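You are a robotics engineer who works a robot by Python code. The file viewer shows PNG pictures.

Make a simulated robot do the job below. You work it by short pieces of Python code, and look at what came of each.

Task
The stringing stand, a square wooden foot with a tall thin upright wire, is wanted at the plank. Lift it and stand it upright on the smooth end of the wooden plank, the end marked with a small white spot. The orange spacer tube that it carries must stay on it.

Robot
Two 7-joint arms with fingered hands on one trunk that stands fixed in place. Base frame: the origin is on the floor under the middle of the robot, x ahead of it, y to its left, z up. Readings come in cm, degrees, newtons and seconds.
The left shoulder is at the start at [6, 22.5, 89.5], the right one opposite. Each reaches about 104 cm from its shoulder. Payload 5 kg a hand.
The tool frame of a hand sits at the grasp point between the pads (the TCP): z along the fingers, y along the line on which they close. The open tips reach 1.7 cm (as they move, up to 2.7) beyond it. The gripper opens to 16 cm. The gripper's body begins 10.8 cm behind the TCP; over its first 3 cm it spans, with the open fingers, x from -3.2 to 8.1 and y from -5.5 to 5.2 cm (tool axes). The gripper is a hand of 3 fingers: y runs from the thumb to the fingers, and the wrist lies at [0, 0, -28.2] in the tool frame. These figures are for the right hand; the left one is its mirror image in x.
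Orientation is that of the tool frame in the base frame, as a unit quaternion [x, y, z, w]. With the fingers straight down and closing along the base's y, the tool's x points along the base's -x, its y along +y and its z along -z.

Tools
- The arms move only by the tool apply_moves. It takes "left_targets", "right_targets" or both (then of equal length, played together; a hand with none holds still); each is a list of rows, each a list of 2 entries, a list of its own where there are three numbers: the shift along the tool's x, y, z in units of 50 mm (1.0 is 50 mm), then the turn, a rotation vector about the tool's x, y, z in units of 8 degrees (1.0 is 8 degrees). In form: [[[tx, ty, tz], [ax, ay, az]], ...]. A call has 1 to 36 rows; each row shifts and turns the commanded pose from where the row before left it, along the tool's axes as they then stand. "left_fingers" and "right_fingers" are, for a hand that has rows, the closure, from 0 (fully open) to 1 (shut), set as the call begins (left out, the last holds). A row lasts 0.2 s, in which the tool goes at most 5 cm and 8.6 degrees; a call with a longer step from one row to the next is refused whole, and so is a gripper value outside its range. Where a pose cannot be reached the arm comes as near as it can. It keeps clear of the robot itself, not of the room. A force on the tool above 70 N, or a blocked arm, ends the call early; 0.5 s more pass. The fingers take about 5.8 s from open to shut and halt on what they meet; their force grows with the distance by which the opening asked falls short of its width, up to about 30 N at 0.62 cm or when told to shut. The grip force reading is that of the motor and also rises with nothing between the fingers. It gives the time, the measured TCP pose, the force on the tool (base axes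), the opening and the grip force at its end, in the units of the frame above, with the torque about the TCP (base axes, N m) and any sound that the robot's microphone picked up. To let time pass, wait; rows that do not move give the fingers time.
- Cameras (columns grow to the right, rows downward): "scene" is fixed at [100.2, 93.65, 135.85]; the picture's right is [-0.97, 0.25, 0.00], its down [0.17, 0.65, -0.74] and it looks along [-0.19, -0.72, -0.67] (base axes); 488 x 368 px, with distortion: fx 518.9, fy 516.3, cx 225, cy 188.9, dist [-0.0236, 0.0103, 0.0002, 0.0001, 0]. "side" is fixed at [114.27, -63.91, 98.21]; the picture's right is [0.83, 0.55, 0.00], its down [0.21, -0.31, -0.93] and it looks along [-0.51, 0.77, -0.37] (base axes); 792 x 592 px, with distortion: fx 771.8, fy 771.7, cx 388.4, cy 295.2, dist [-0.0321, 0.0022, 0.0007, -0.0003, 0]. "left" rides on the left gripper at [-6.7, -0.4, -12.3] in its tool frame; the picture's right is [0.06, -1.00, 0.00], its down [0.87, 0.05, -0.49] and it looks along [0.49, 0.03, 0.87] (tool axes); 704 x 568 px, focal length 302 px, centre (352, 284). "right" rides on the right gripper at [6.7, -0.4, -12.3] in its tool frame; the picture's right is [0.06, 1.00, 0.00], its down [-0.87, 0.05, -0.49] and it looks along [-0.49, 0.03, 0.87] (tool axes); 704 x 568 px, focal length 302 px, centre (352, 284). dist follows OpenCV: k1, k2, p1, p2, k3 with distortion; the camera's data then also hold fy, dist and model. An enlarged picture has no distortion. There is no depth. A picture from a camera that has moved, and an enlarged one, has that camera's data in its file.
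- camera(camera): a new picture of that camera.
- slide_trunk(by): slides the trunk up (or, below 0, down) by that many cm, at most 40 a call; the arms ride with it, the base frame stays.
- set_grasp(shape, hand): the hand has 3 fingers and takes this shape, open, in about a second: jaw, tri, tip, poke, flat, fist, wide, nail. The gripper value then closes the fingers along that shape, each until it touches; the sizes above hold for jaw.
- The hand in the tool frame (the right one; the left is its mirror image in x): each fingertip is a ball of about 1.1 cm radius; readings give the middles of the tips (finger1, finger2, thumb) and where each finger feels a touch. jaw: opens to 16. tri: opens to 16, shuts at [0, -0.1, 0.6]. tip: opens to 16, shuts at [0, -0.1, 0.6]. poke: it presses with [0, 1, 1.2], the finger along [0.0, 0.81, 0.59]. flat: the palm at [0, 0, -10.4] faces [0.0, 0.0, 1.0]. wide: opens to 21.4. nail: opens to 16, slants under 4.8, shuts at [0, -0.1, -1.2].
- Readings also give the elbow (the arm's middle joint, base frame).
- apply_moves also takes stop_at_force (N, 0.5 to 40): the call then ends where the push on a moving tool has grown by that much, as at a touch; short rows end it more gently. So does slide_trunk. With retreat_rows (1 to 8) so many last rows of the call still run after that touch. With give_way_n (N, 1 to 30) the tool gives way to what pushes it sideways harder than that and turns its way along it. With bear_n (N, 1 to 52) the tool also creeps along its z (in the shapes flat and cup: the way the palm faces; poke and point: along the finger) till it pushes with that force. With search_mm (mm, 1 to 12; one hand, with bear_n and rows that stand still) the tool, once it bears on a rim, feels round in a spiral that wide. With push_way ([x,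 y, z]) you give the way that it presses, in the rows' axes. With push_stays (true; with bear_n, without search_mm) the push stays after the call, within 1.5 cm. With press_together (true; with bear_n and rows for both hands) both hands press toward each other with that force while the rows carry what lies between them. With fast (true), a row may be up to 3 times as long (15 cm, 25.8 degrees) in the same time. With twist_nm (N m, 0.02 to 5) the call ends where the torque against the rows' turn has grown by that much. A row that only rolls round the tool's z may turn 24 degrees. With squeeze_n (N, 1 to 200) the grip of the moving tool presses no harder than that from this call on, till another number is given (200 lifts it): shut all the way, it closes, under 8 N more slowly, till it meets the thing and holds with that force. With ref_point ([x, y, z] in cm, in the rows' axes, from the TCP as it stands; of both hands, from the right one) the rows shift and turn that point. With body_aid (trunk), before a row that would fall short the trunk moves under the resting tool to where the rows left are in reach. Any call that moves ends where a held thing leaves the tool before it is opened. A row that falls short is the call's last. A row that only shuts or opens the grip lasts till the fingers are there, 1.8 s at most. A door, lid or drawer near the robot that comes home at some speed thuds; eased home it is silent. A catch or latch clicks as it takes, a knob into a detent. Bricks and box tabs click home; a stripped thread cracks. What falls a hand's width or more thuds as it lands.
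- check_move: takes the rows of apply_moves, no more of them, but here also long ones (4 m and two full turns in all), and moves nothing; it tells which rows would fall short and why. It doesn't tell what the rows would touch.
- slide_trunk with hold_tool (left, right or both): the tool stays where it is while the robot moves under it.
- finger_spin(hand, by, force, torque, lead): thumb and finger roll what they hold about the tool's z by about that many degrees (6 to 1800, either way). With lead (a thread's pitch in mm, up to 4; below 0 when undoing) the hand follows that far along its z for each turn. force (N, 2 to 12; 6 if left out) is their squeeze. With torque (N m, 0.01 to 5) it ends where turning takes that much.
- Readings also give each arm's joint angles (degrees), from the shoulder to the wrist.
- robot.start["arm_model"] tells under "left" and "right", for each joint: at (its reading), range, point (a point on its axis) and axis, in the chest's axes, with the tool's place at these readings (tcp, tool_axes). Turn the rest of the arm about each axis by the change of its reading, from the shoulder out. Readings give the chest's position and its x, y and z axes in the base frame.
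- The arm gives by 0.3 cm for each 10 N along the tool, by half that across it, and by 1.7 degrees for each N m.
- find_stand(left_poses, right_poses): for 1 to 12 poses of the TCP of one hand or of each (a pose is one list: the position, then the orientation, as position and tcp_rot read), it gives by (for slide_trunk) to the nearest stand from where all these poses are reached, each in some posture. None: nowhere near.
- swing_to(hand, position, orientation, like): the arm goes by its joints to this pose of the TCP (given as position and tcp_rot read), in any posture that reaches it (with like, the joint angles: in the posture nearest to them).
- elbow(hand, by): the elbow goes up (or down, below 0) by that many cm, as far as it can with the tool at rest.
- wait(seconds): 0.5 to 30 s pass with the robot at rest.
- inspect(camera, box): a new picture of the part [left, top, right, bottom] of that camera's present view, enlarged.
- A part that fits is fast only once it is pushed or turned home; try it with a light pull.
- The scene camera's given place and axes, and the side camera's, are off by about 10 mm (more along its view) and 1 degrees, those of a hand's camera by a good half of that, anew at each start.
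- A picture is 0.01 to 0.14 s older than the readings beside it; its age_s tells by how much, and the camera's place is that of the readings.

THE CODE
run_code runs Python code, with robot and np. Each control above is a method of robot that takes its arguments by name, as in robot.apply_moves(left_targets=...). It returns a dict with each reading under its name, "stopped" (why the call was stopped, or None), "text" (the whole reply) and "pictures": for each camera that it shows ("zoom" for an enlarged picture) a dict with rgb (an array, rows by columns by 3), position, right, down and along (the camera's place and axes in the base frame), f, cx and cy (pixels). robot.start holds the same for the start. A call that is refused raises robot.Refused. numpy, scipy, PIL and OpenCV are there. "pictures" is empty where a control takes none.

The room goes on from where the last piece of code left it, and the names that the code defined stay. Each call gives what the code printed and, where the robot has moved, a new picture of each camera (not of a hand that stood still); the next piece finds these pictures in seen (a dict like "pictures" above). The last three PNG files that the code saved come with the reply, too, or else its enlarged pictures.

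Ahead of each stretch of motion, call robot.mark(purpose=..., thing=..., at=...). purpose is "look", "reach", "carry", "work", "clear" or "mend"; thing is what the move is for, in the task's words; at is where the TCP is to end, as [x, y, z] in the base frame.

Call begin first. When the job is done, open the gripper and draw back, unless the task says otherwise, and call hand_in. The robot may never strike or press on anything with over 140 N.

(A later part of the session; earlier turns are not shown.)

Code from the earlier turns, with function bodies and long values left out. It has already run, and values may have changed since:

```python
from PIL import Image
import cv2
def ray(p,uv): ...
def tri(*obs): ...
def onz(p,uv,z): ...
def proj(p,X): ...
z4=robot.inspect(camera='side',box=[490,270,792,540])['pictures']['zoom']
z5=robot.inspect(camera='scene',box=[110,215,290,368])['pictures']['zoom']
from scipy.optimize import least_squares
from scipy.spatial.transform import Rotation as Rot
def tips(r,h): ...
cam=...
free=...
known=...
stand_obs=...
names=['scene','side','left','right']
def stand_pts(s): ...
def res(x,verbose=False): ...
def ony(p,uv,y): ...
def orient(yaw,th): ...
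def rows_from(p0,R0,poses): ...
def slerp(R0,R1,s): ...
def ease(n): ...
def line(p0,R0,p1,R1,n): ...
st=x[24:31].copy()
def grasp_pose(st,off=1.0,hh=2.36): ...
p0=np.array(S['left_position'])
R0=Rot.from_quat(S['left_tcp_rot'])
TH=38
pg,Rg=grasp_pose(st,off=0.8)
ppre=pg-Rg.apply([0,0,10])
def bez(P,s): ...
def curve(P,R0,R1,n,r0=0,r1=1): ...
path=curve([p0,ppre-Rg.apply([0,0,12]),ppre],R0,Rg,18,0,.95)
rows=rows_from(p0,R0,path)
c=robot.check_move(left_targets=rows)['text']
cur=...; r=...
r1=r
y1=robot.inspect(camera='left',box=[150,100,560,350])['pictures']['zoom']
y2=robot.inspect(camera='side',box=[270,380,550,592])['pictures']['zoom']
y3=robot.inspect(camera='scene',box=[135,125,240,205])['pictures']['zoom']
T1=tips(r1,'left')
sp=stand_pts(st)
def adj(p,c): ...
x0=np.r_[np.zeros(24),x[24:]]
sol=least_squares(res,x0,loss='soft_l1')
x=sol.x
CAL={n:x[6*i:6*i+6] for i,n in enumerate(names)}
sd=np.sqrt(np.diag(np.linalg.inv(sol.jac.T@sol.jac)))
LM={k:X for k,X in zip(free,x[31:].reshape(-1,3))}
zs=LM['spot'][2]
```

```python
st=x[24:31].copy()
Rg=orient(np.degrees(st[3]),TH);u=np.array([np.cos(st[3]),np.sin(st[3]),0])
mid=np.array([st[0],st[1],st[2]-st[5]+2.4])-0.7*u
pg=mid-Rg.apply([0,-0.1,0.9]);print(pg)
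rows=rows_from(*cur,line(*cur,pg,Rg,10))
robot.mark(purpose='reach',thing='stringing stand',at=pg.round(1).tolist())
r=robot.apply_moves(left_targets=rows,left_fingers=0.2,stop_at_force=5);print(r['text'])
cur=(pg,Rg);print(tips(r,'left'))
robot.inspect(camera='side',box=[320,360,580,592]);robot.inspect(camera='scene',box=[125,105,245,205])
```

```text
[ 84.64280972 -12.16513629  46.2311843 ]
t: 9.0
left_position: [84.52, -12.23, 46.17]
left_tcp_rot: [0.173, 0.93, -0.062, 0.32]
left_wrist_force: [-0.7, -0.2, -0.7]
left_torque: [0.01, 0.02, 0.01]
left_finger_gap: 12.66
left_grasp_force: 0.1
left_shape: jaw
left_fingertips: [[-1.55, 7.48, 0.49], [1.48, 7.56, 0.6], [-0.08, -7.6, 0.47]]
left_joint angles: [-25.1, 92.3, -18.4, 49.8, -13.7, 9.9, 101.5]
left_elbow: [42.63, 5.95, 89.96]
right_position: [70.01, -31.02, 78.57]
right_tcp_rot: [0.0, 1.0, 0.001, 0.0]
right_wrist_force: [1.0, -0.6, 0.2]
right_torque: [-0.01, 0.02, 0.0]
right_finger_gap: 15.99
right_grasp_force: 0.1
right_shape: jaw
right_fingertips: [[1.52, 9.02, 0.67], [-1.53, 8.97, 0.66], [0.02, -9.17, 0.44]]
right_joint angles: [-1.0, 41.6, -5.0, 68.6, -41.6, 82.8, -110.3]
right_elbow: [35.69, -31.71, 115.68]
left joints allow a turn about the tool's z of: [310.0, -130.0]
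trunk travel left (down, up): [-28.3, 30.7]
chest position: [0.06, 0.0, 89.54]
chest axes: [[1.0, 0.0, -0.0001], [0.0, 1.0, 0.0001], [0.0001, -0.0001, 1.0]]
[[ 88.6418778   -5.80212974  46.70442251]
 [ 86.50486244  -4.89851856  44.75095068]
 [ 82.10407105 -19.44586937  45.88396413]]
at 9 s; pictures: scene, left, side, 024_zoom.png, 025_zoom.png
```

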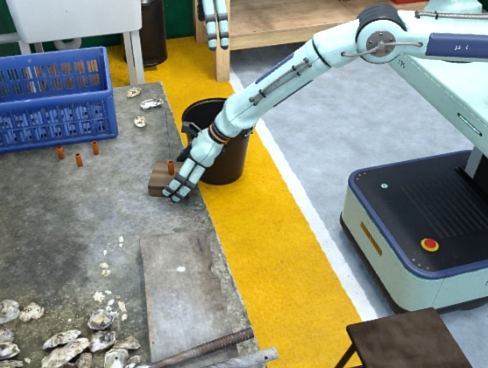

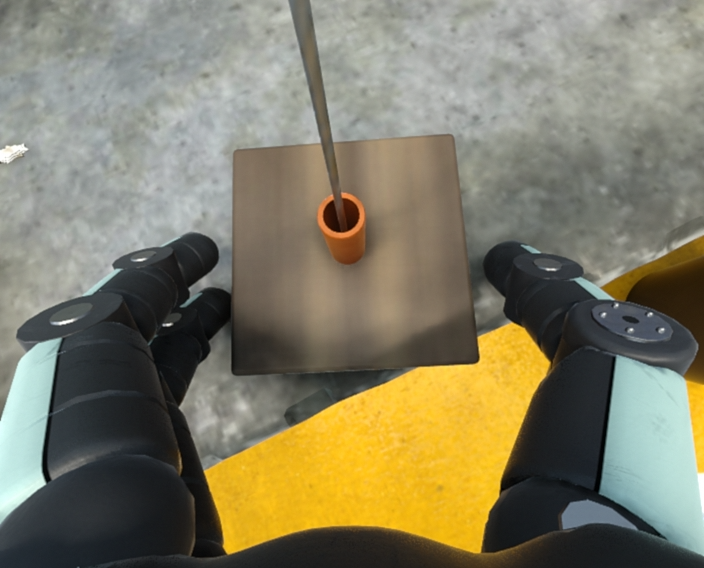

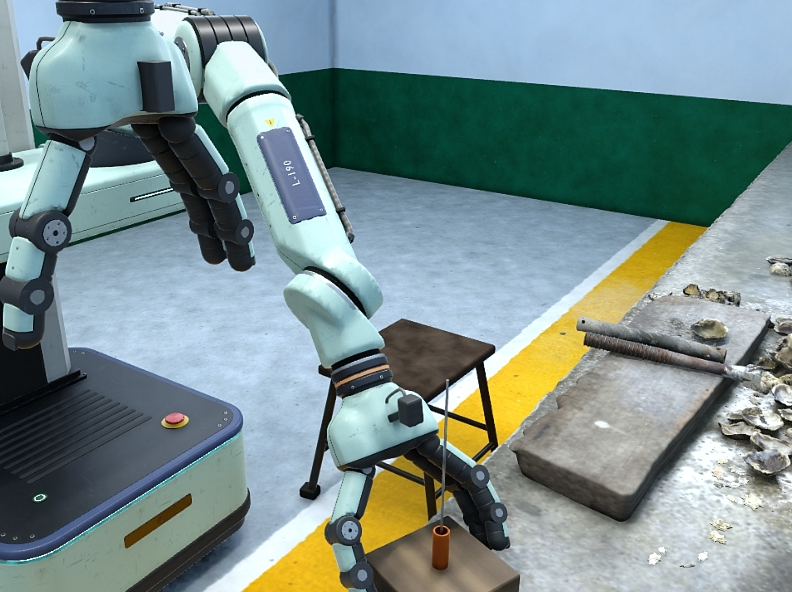

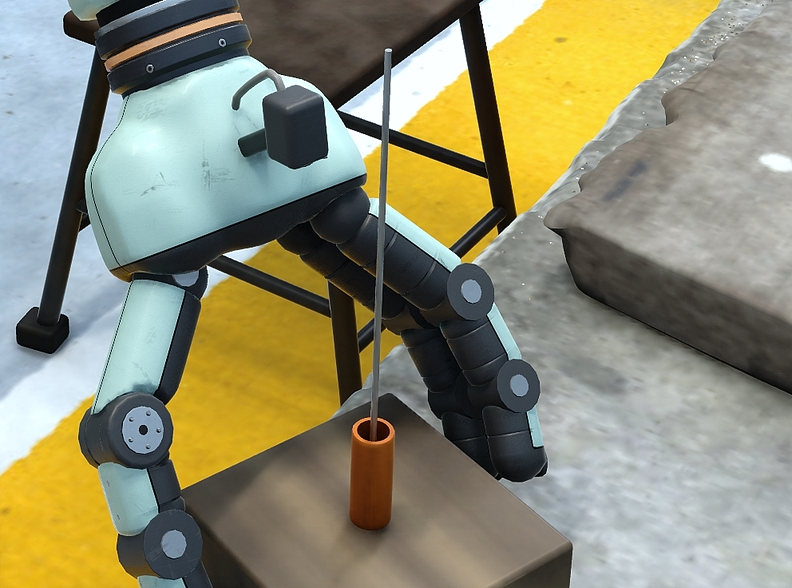

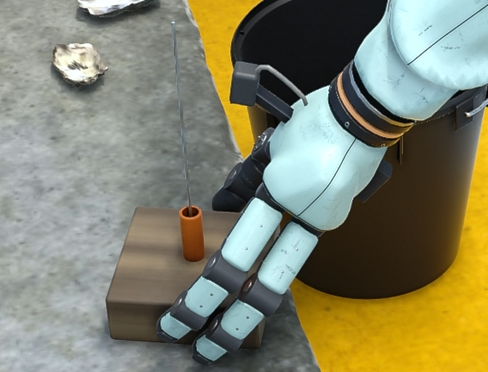

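```python
r2=r;L2=seen['left']
def corners(p,c0,w=5):
    g=cv2.GaussianBlur(p['rgb'].astype(np.float32),(0,0),.8);from scipy.ndimage import map_coordinates as mc
    c0=np.array(c0,float);Ls=[]
    for i in range(4):
        a,b=c0[i],c0[(i+1)%4];d=(b-a)/np.linalg.norm(b-a);n=np.array([-d[1],d[0]]);pts=[]
        for s in np.linspace(.08,.92,40):
            o=np.arange(-w,w+.01,.25);q=a+(b-a)*s+o[:,None]*n
            v=np.stack([mc(g[...,k],[q[:,1],q[:,0]],order=3) for k in range(3)],1) if False else cv2.remap(g,q[None,:,0].astype(np.float32),q[None,:,1].astype(np.float32),cv2.INTER_CUBIC)[0]
            pts.append(q[np.argmax(np.linalg.norm(np.gradient(v,axis=0),axis=1))])
        vx,vy,px,py=cv2.fitLine(np.array(pts,np.float32),cv2.DIST_HUBER,0,.01,.01).ravel();Ls.append(np.cross([px,py,1],[px+vx*100,py+vy*100,1]))
    out=[]
    for i in range(4):
        h=np.cross(Ls[i-1],Ls[i]);out.append(h[:2]/h[2])
    return np.array(out)
c2=corners(L2,[(231,376),(233,150),(454,134),(480,364)]);print(c2.round(1))
c1=corners(y1,[(226,353),(221,131),(453,114),(474,338)],3);print(c1.round(1))
for a,b in zip(c1,c2):print(tri((adj(y1,CAL['left']),a),(adj(L2,CAL['left']),b)),tri((y1,a),(L2,b)))
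cam[id(L2)]='left'
for k,uv in zip('ABCD',c2):stand_obs[k].append((L2,uv))
free['tubetop'].append((L2,(341.5,215)))
sol=least_squares(res,x,loss='soft_l1');x=sol.x;res(x,True)
CAL={n:x[6*i:6*i+6] for i,n in enumerate(names)}
print({k:v.round(2) for k,v in CAL.items()});print('stand',x[24:31].round(2),np.degrees(x[27]))
LM={k:X for k,X in zip(free,x[31:].reshape(-1,3))};print(LM['spot'])
```

```text
[[230.5 377. ]
 [232.3 149. ]
 [453.7 132.8]
 [479.1 363.9]]
[[224.2 354.1]
 [220.2 131.2]
 [452.  113.7]
 [473.4 338.3]]
(array([82.82, -5.64, 46.63]), [0.04, 0.04]) (array([82.87, -5.59, 46.04]), [0.04, 0.04])
(array([93.85, -9.56, 45.6 ]), [0.11, 0.11]) (array([93.85, -9.47, 45.07]), [0.1, 0.1])
(array([ 88.62, -19.49,  47.46]), [0.14, 0.14]) (array([ 88.75, -19.43,  46.84]), [0.13, 0.13])
(array([ 78.86, -15.9 ,  46.84]), [0.06, 0.06]) (array([ 78.95, -15.84,  46.28]), [0.05, 0.05])
B left [ 0.9 -3.3]
C left [ 0.1 -4. ]
Ab left [ 2.5 -2.6]
Db left [ 0.4 -2.8]
tubetop left [ 1.  -3.6]
tubetop left [-1.8  3.3]
stain scene [1.3 2.2]
l1 side [ 0.7 -4.2]
l2 side [ 2.8 -4.3]
r2 side [ 2.4 -4.5]
m0 side [-2.7  4.3]
m1 side [-2.1  4.7]
m1 scene [ 2.4 -1.6]
m2 side [-0.6  3.9]
{'scene': array([ 0.36,  0.44, -0.72,  0.44,  0.5 ,  0.69]), 'side': array([-0.78, -0.14, -0.27,  0.02,  0.34, -0.25]), 'left': array([ 0.07,  0.04, -0.35,  0.11, -0.11,  0.25]), 'right': array([-0.87, -0.13,  1.05, -0.12, -0.08,  0.02])}
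stand [ 85.82 -12.75  46.92  -0.37  10.79   3.78  20.1 ] -21.115915915721565
[90.19654611 20.60105123 47.11268353]
at 9 s; pictures: none, as the robot has not moved
```

```python
pg2=pg+Rg.apply([0,0,0.4])
robot.mark(purpose='reach',thing='stringing stand',at=pg2.round(1).tolist())
Z=[[0,0,0],[0,0,0]]
r=robot.apply_moves(left_targets=[[[0,0,0.08],[0,0,0]]]+[Z]*6,left_fingers=1.0,squeeze_n=22);print(r['text'])
cur=(pg2,Rg);r3=r;print(tips(r,'left'))
robot.inspect(camera='side',box=[320,360,580,592]);robot.inspect(camera='scene',box=[125,105,245,205])
```

```text
t: 10.8
left_position: [84.91, -12.39, 45.94]
left_tcp_rot: [0.174, 0.929, -0.062, 0.32]
left_wrist_force: [-0.3, 1.8, 1.3]
left_mean force: [0.16, 1.17, -0.12]
left_torque: [-0.03, 0.04, -0.01]
left_finger_gap: 10.64
left_grasp_force: 21.9
left_shape: jaw
left_fingertips: [[-1.49, 6.43, 0.65], [1.48, 6.36, 0.57], [0.02, -6.29, 0.51]]
left_touch: [[-1.47, 5.51, 0.62], [1.52, 5.6, 0.51], [0.0, -5.36, 0.49]]
left_joint angles: [-24.8, 93.1, -18.2, 48.2, -13.8, 10.7, 101.0]
left_elbow: [42.6, 5.61, 89.23]
right_position: [70.02, -31.01, 78.57]
right_tcp_rot: [0.0, 1.0, 0.001, 0.0]
right_wrist_force: [0.3, 0.5, -0.4]
right_mean force: [-0.05, 0.06, 0.03]
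right_torque: [0.0, 0.01, 0.01]
right_finger_gap: 15.99
right_grasp_force: 0.0
right_shape: jaw
right_fingertips: [[1.52, 9.02, 0.67], [-1.53, 8.97, 0.66], [0.02, -9.17, 0.44]]
right_joint angles: [-1.0, 41.6, -5.0, 68.6, -41.6, 82.8, -110.3]
right_elbow: [35.48, -31.62, 115.37]
left joints allow a turn about the tool's z of: [310.0, -130.0]
trunk travel left (down, up): [-28.3, 30.7]
chest position: [0.06, 0.01, 89.54]
chest axes: [[1.0, 0.0001, -0.0001], [-0.0001, 1.0, 0.0], [0.0001, 0.0, 1.0]]
[[ 88.71199004  -6.96906946  46.32194738]
 [ 86.45915356  -6.17346054  44.55448191]
 [ 82.90356295 -18.36050146  45.55022738]]
at 11 s; pictures: scene, left, side, 028_zoom.png, 029_zoom.png
```

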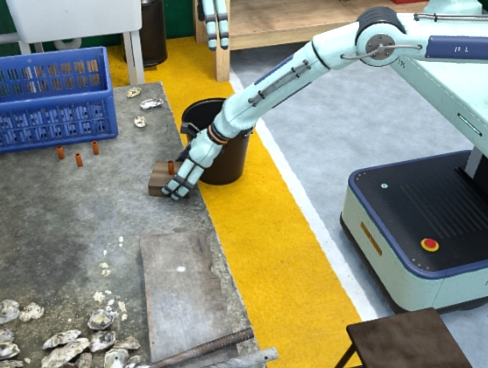

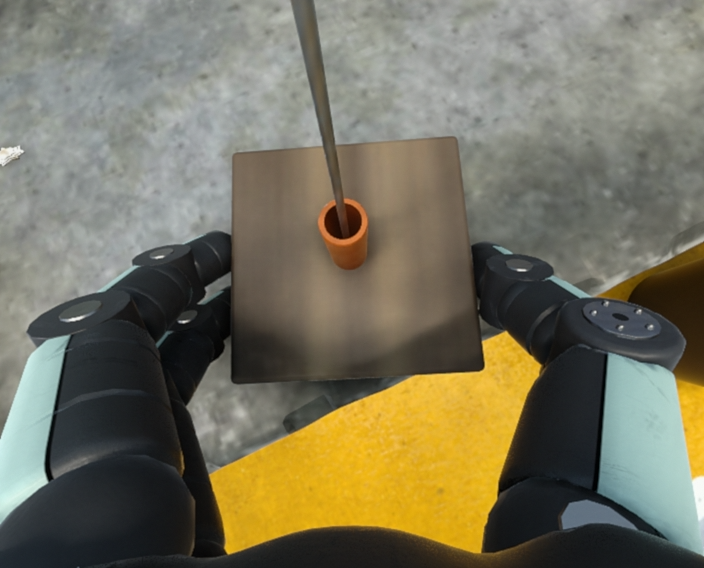

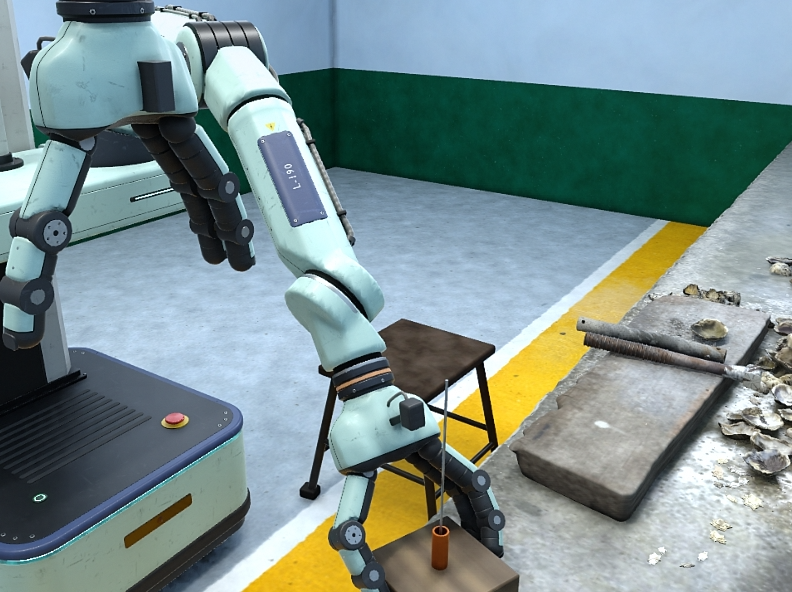

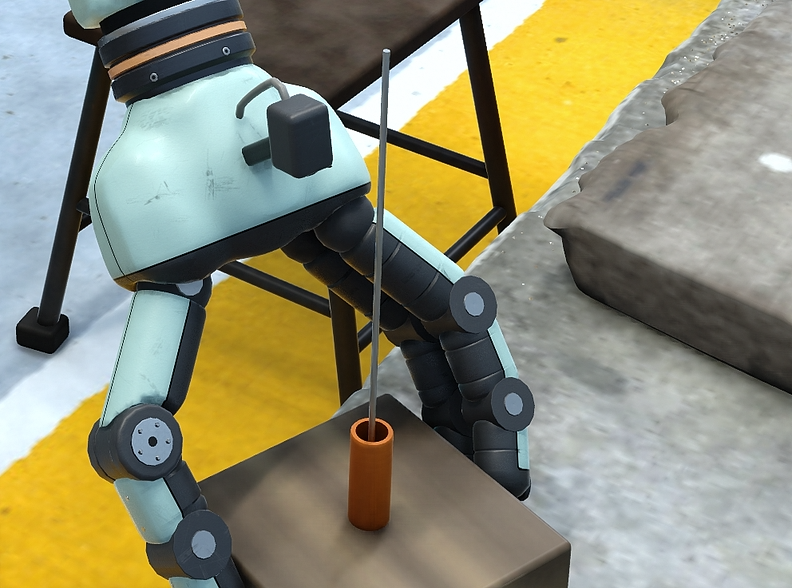

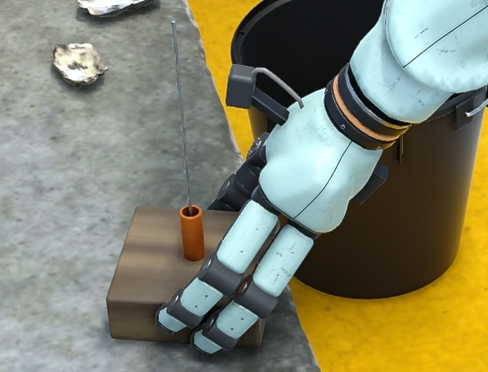

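```python
foot_t=Rg.inv().apply(np.array([85.78,-12.78,43.12])-pg2)
Rp=orient(-5,TH);spot=np.array([90.2,20.6,47.1]);pp=spot-Rp.apply(foot_t);print(pp)
robot.mark(purpose='carry',thing='stringing stand',at=pp.round(1).tolist())
pl=pg2+[0,0.5,7]
r=robot.apply_moves(left_targets=rows_from(*cur,curve([pg2,pg2+[0,0,4],pl],Rg,Rg,6)));print(r['text'])
cur=(pl,Rg)
```

```text
[89.18261879 20.85571143 49.89598   ]
t: 13.1
left_position: [84.84, -11.86, 53.14]
left_tcp_rot: [0.174, 0.929, -0.062, 0.319]
left_wrist_force: [-0.7, 0.3, -3.1]
left_torque: [0.03, 0.04, -0.02]
left_finger_gap: 10.44
left_grasp_force: 22.1
left_shape: jaw
left_fingertips: [[-1.54, 6.29, 0.65], [1.48, 6.24, 0.6], [0.02, -6.29, 0.51]]
left_touch: [[-1.44, 5.43, 0.59], [1.51, 5.53, 0.62], [-0.03, -5.55, 0.51]]
left_joint angles: [-26.4, 83.6, -16.2, 57.0, -20.1, 11.9, 104.4]
left_elbow: [42.58, 6.8, 96.26]
right_position: [70.03, -31.03, 78.54]
right_tcp_rot: [0.0, 1.0, 0.001, 0.0]
right_wrist_force: [0.5, 0.1, 0.5]
right_torque: [-0.01, 0.04, -0.01]
right_finger_gap: 15.99
right_grasp_force: 0.1
right_shape: jaw
right_fingertips: [[1.52, 9.02, 0.67], [-1.53, 8.97, 0.66], [0.02, -9.17, 0.44]]
right_joint angles: [-0.9, 41.6, -5.0, 68.6, -41.6, 82.7, -110.3]
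right_elbow: [35.79, -31.76, 115.45]
left joints allow a turn about the tool's z of: [310.0, -130.0]
trunk travel left (down, up): [-28.3, 30.7]
chest position: [0.08, 0.0, 89.59]
chest axes: [[1.0, 0.0, -0.0004], [0.0, 1.0, 0.0002], [0.0004, -0.0002, 1.0]]
at 13 s; pictures: scene, left, side
```

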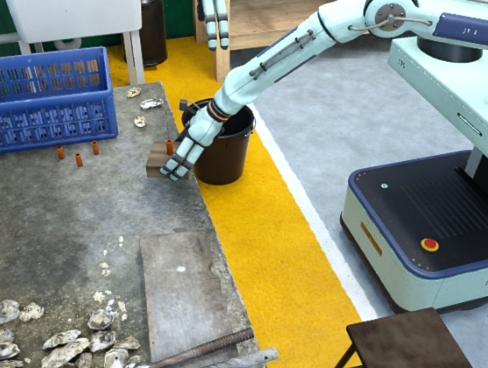

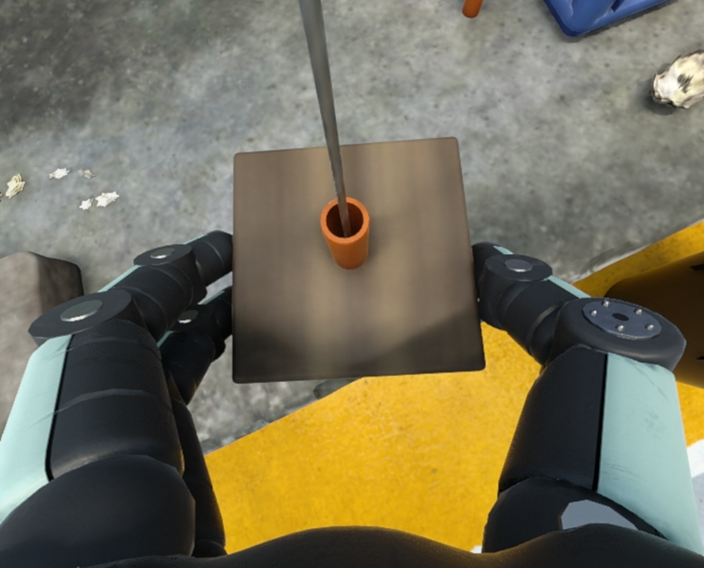

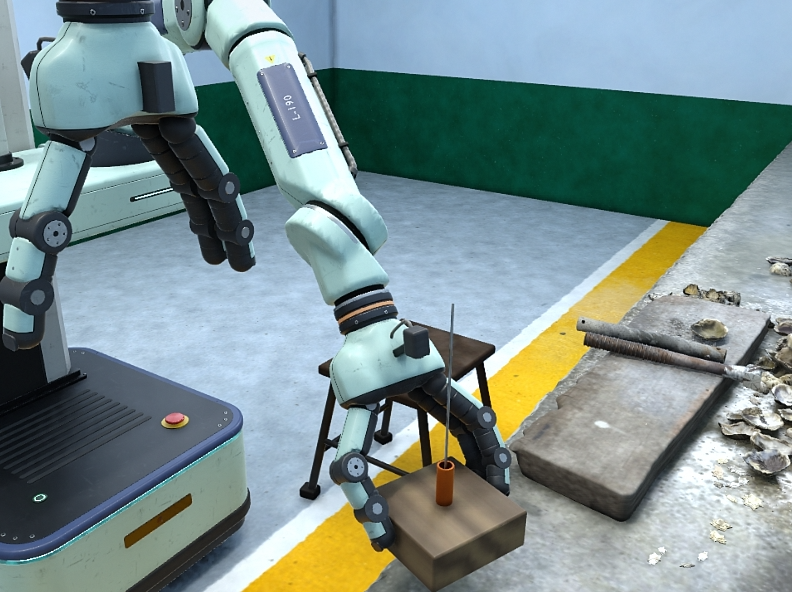

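```python
ph=pp+[0,0,1.8]
rows=rows_from(*cur,curve([pl,pl+[0.5,4,3],ph+[-0.3,-3,5],ph],Rg,Rp,16))
c=robot.check_move(left_targets=rows)['text'];print(c)
if 'every row is in reach' in c:
    robot.mark(purpose='carry',thing='stringing stand',at=pp.round(1).tolist())
    r=robot.apply_moves(left_targets=rows);print(r['text'])
    cur=(ph,Rp)
    w1=robot.inspect(camera='side',box=[470,240,760,530])['pictures']['zoom'];w2=robot.inspect(camera='scene',box=[110,180,270,330])['pictures']['zoom']
```

```text
every row is in reach
left fingertips at the last pose, as now bent (base frame): [[91.2, 26.9, 52.1], [88.8, 27.1, 50.3], [88.9, 14.5, 51.3]]
t: 16.8
left_position: [89.08, 20.75, 51.79]
left_tcp_rot: [0.041, 0.944, -0.017, 0.326]
left_wrist_force: [0.1, 0.0, -3.7]
left_torque: [0.02, 0.04, 0.04]
left_finger_gap: 10.44
left_grasp_force: 22.4
left_shape: jaw
left_fingertips: [[-1.54, 6.29, 0.65], [1.48, 6.24, 0.6], [0.02, -6.29, 0.51]]
left_touch: [[-1.5, 5.58, 0.74], [1.48, 5.47, 0.56], [0.05, -5.44, 0.48]]
left_joint angles: [-2.6, 72.6, -13.9, 65.9, -16.7, 4.3, 95.2]
left_elbow: [45.45, 24.55, 97.52]
right_position: [70.03, -31.02, 78.55]
right_tcp_rot: [0.0, 1.0, 0.001, 0.0]
right_wrist_force: [0.3, -0.1, 0.0]
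right_torque: [0.01, 0.01, -0.03]
right_finger_gap: 15.99
right_grasp_force: 0.1
right_shape: jaw
right_fingertips: [[1.52, 9.02, 0.67], [-1.53, 8.97, 0.66], [0.02, -9.17, 0.44]]
right_joint angles: [-0.9, 41.6, -5.0, 68.6, -41.6, 82.7, -110.3]
right_elbow: [35.79, -31.76, 115.45]
left joints allow a turn about the tool's z of: [310.0, -160.0]
trunk travel left (down, up): [-28.3, 30.7]
chest position: [0.08, 0.01, 89.59]
chest axes: [[1.0, 0.0, -0.0003], [0.0, 1.0, 0.0], [0.0003, 0.0, 1.0]]
at 17 s; pictures: scene, left, side, 035_zoom.png, 036_zoom.png
```

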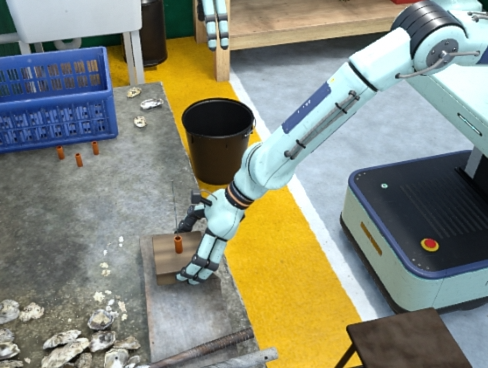

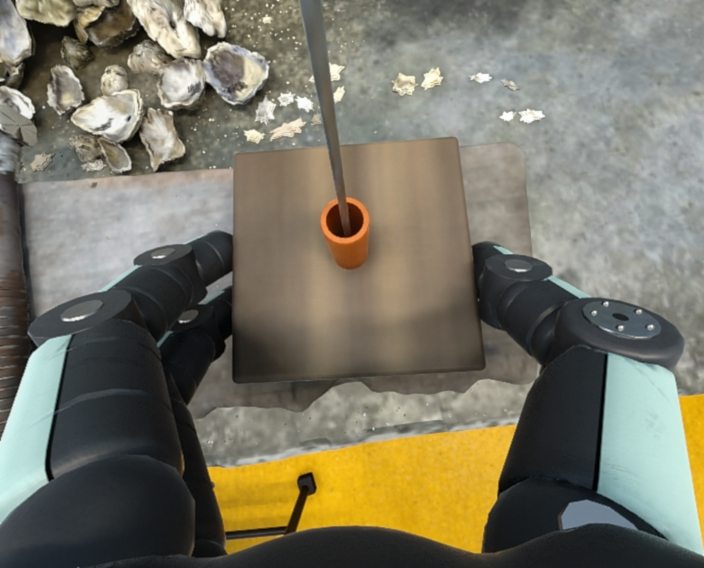

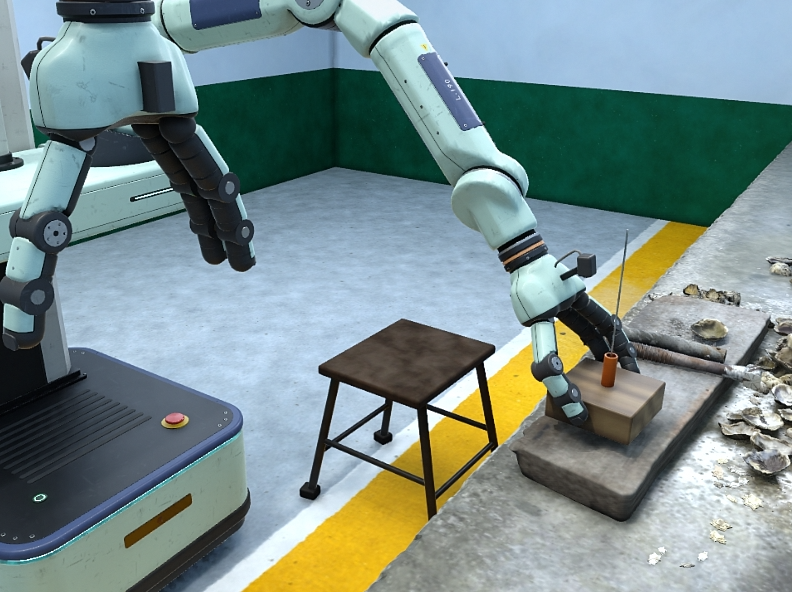

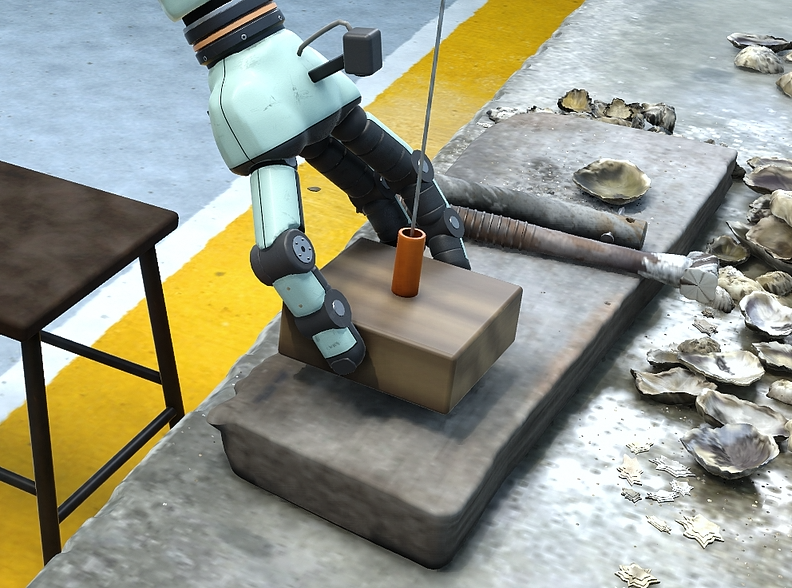

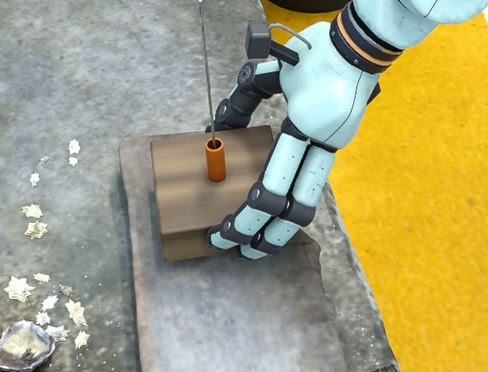

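```python
q=adj(seen['left'],CAL['left'])
print([onz(q,uv,47.1).tolist() for uv in[(300,410),(340,382),(450,392),(230,168),(500,143)]])
pd=pp+[0.1,0,-0.8]
path=[(ph+(pd-ph)*s,Rp) for s in np.arange(1,14)/13]
robot.mark(purpose='carry',thing='stringing stand',at=pp.round(1).tolist())
r=robot.apply_moves(left_targets=rows_from(*cur,path),stop_at_force=3.5);print(r['text'])
w1=robot.inspect(camera='side',box=[470,220,760,510])['pictures']['zoom'];w2=robot.inspect(camera='scene',box=[110,180,270,330])['pictures']['zoom']
```

```text
[[82.59, 24.88, 47.1], [83.86, 22.29, 47.1], [82.41, 15.91, 47.1], [98.79, 27.82, 47.1], [97.64, 9.6, 47.1]]
t: 19.6
left_position: [89.17, 20.73, 49.94]
left_tcp_rot: [0.041, 0.944, -0.017, 0.327]
left_wrist_force: [-0.2, -0.2, -1.4]
left_torque: [0.0, -0.04, 0.0]
left_finger_gap: 10.39
left_grasp_force: 21.1
left_shape: jaw
left_fingertips: [[-1.54, 6.29, 0.65], [1.48, 6.24, 0.6], [0.02, -6.29, 0.51]]
left_touch: [[-1.49, 5.52, 0.67], [1.55, 5.48, 0.55], [0.07, -5.52, 0.47]]
left_joint angles: [-1.9, 74.8, -13.8, 64.0, -16.1, 3.7, 94.9]
left_elbow: [45.89, 24.5, 95.9]
right_position: [70.03, -31.01, 78.54]
right_tcp_rot: [0.0, 1.0, 0.001, 0.0]
right_wrist_force: [-0.2, 0.3, 0.7]
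right_torque: [-0.02, 0.02, 0.01]
right_finger_gap: 15.99
right_grasp_force: 0.2
right_shape: jaw
right_fingertips: [[1.52, 9.02, 0.67], [-1.53, 8.97, 0.66], [0.02, -9.17, 0.44]]
right_joint angles: [-0.9, 41.6, -5.0, 68.6, -41.6, 82.7, -110.3]
right_elbow: [35.79, -31.76, 115.45]
left joints allow a turn about the tool's z of: [310.0, -160.0]
trunk travel left (down, up): [-28.4, 30.6]
chest position: [0.07, 0.01, 89.58]
chest axes: [[1.0, 0.0, -0.0003], [0.0, 1.0, 0.0], [0.0003, 0.0, 1.0]]
stopped in row 12 (left hand): the force on the tool changed by as much as was asked; the commanded pose now lies on the row's line, as far along as the tool got
at 20 s; pictures: scene, left, side, 039_zoom.png, 040_zoom.png
```

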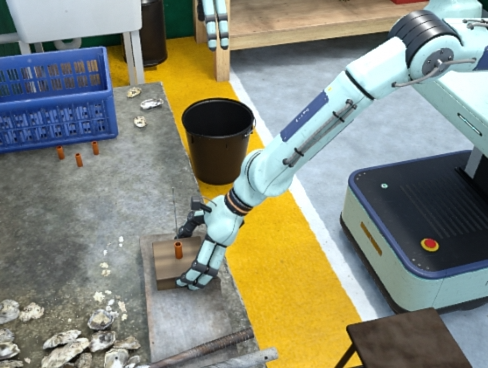

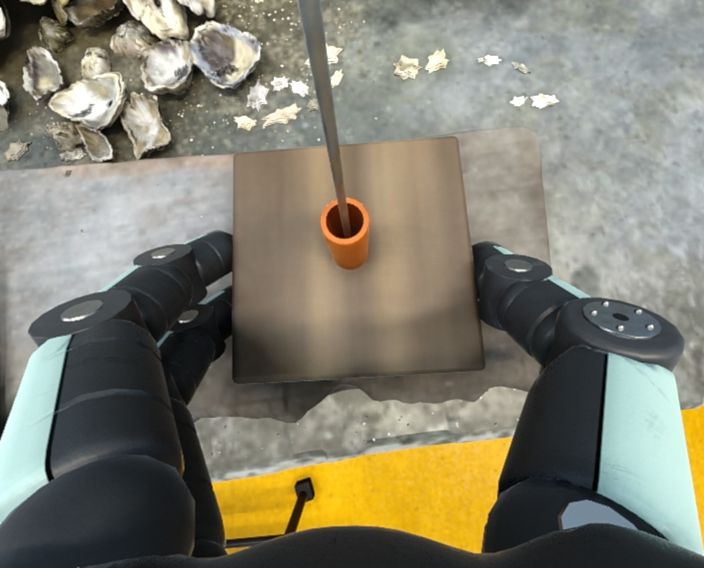

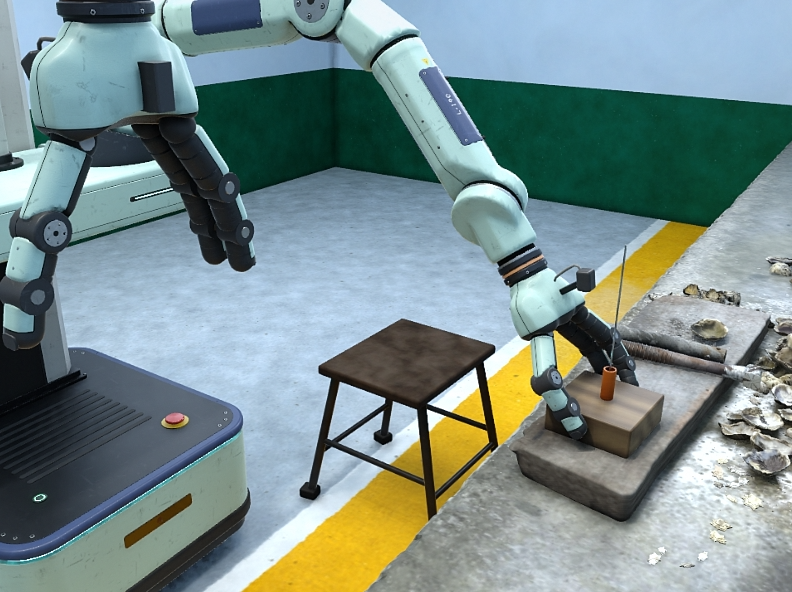

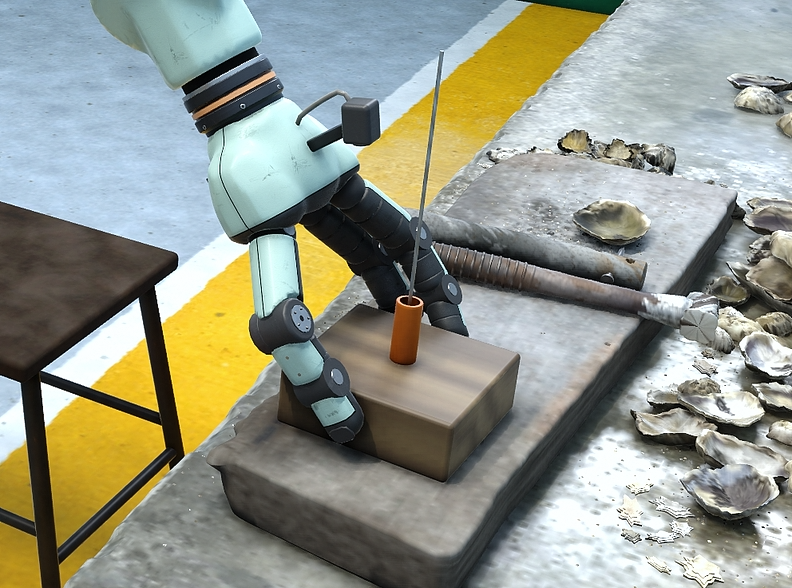

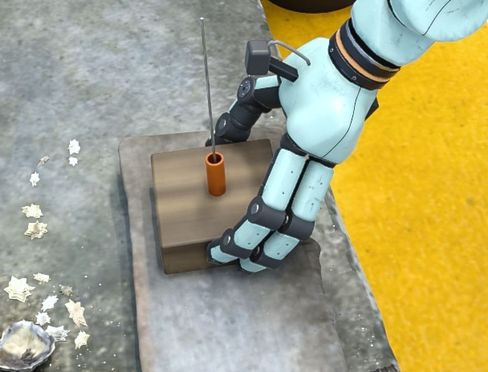

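```python
pn=np.array(r['left_position']);pe=pn+Rp.apply([0,0,-20])
rows=[Z]*6+rows_from(pn,Rp,line(pn,Rp,pe,Rp,10))
c=robot.check_move(left_targets=rows)['text'];print(c)
if 'every row is in reach' in c:
    robot.mark(purpose='clear',thing='stringing stand',at=pe.round(1).tolist())
    r=robot.apply_moves(left_targets=rows,left_fingers=0.0);print(r['text'])
    w1=robot.inspect(camera='side',box=[470,220,760,510])['pictures']['zoom'];w2=robot.inspect(camera='scene',box=[110,180,270,330])['pictures']['zoom']
```

```text
every row is in reach
left fingertips at the last pose, as now bent (base frame): [[79.0, 28.0, 66.1], [76.6, 28.2, 64.2], [76.6, 15.6, 65.3]]
t: 25.0
left_position: [76.83, 21.85, 65.75]
left_tcp_rot: [0.042, 0.945, -0.016, 0.325]
left_wrist_force: [-1.2, 0.0, 0.4]
left_torque: [0.02, -0.01, 0.01]
left_finger_gap: 15.99
left_grasp_force: 0.0
left_shape: jaw
left_fingertips: [[-1.5, 9.08, 0.61], [1.49, 9.09, 0.6], [-0.04, -9.21, 0.49]]
left_joint angles: [-14.7, 46.5, -22.5, 102.2, -9.9, -5.3, 95.2]
left_elbow: [37.02, 24.76, 115.36]
right_position: [70.02, -31.01, 78.55]
right_tcp_rot: [0.0, 1.0, 0.001, 0.0]
right_wrist_force: [0.2, -0.1, 0.1]
right_torque: [-0.02, 0.01, 0.01]
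right_finger_gap: 15.99
right_grasp_force: 0.1
right_shape: jaw
right_fingertips: [[1.52, 9.02, 0.67], [-1.53, 8.97, 0.66], [0.02, -9.17, 0.44]]
right_joint angles: [-0.9, 41.6, -5.0, 68.6, -41.6, 82.7, -110.3]
right_elbow: [35.79, -31.76, 115.45]
left joints allow a turn about the tool's z of: [360.0, -170.0]
trunk travel left (down, up): [-28.4, 30.6]
chest position: [0.07, 0.01, 89.58]
chest axes: [[1.0, 0.0, -0.0002], [0.0, 1.0, 0.0], [0.0002, 0.0, 1.0]]
at 25 s; pictures: scene, left, side, 044_zoom.png, 045_zoom.png
```

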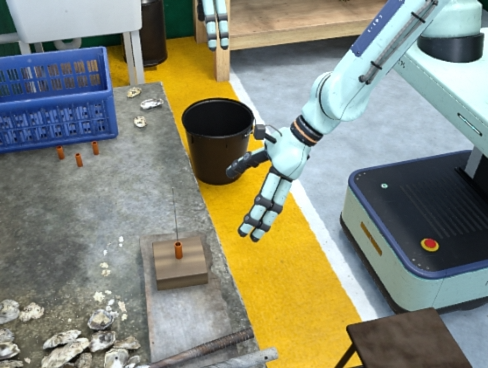

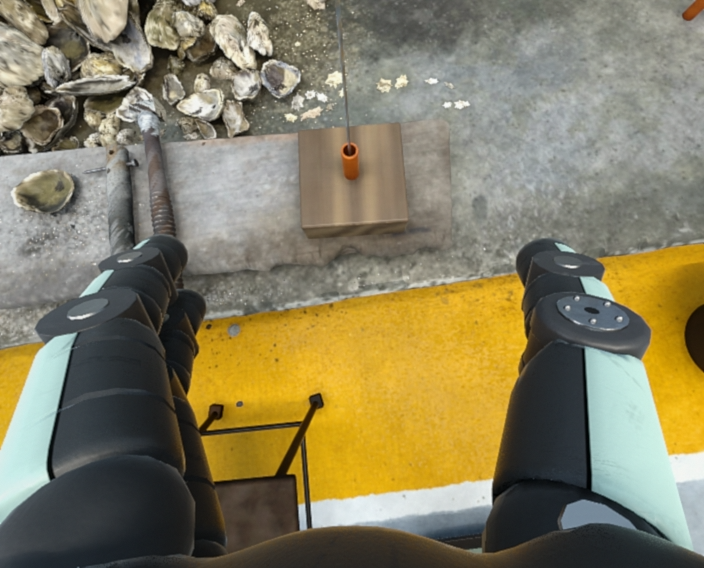

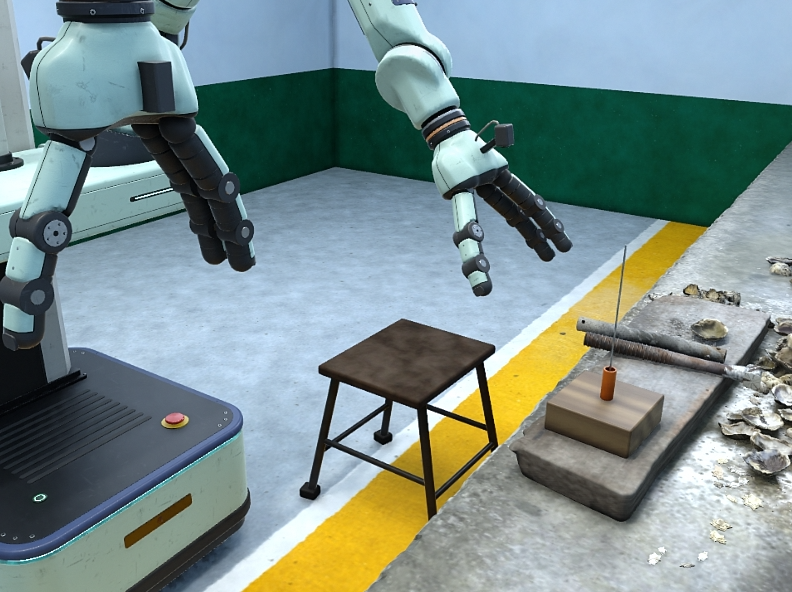

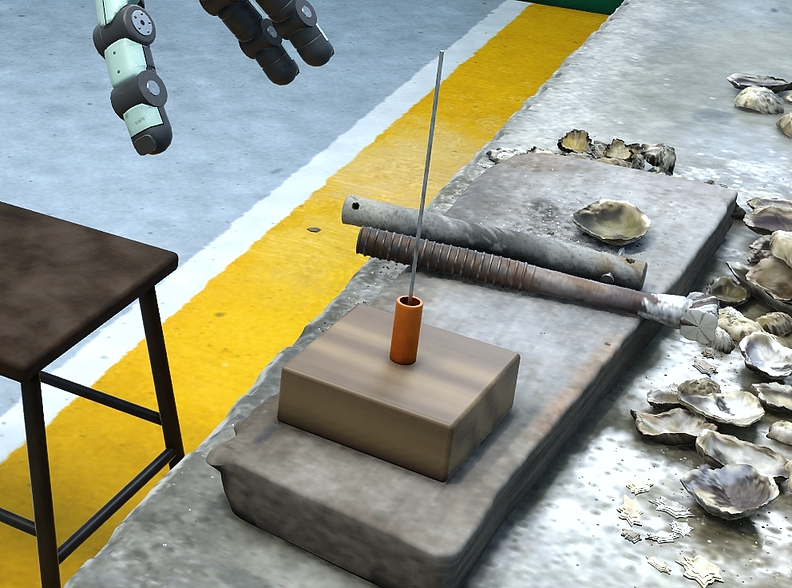

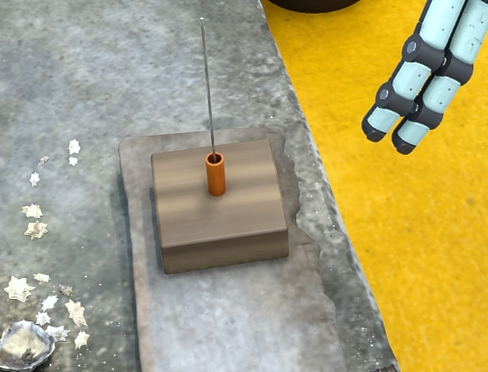

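```python
a=adj(w1,CAL['side']);b=adj(w2,CAL['scene'])
t=tri((a,(441.5,52)),(b,(202,19)));u_=tri((a,(409.5,301)),(b,(214,158)))
d=t[0]-u_[0];print(t,u_,np.degrees(np.arctan2(np.hypot(*d[:2]),d[2])),np.linalg.norm(u_[0][:2]-spot[:2]))
```

```text
(array([90.3 , 20.44, 71.01]), [0.06, 0.06]) (array([90.34, 20.36, 55.15]), [0.04, 0.04]) 0.3231170230047722 0.2778488797889981
at 25 s; pictures: none, as the robot has not moved
```

Request:
hand_in()

```text
Handed in.
```

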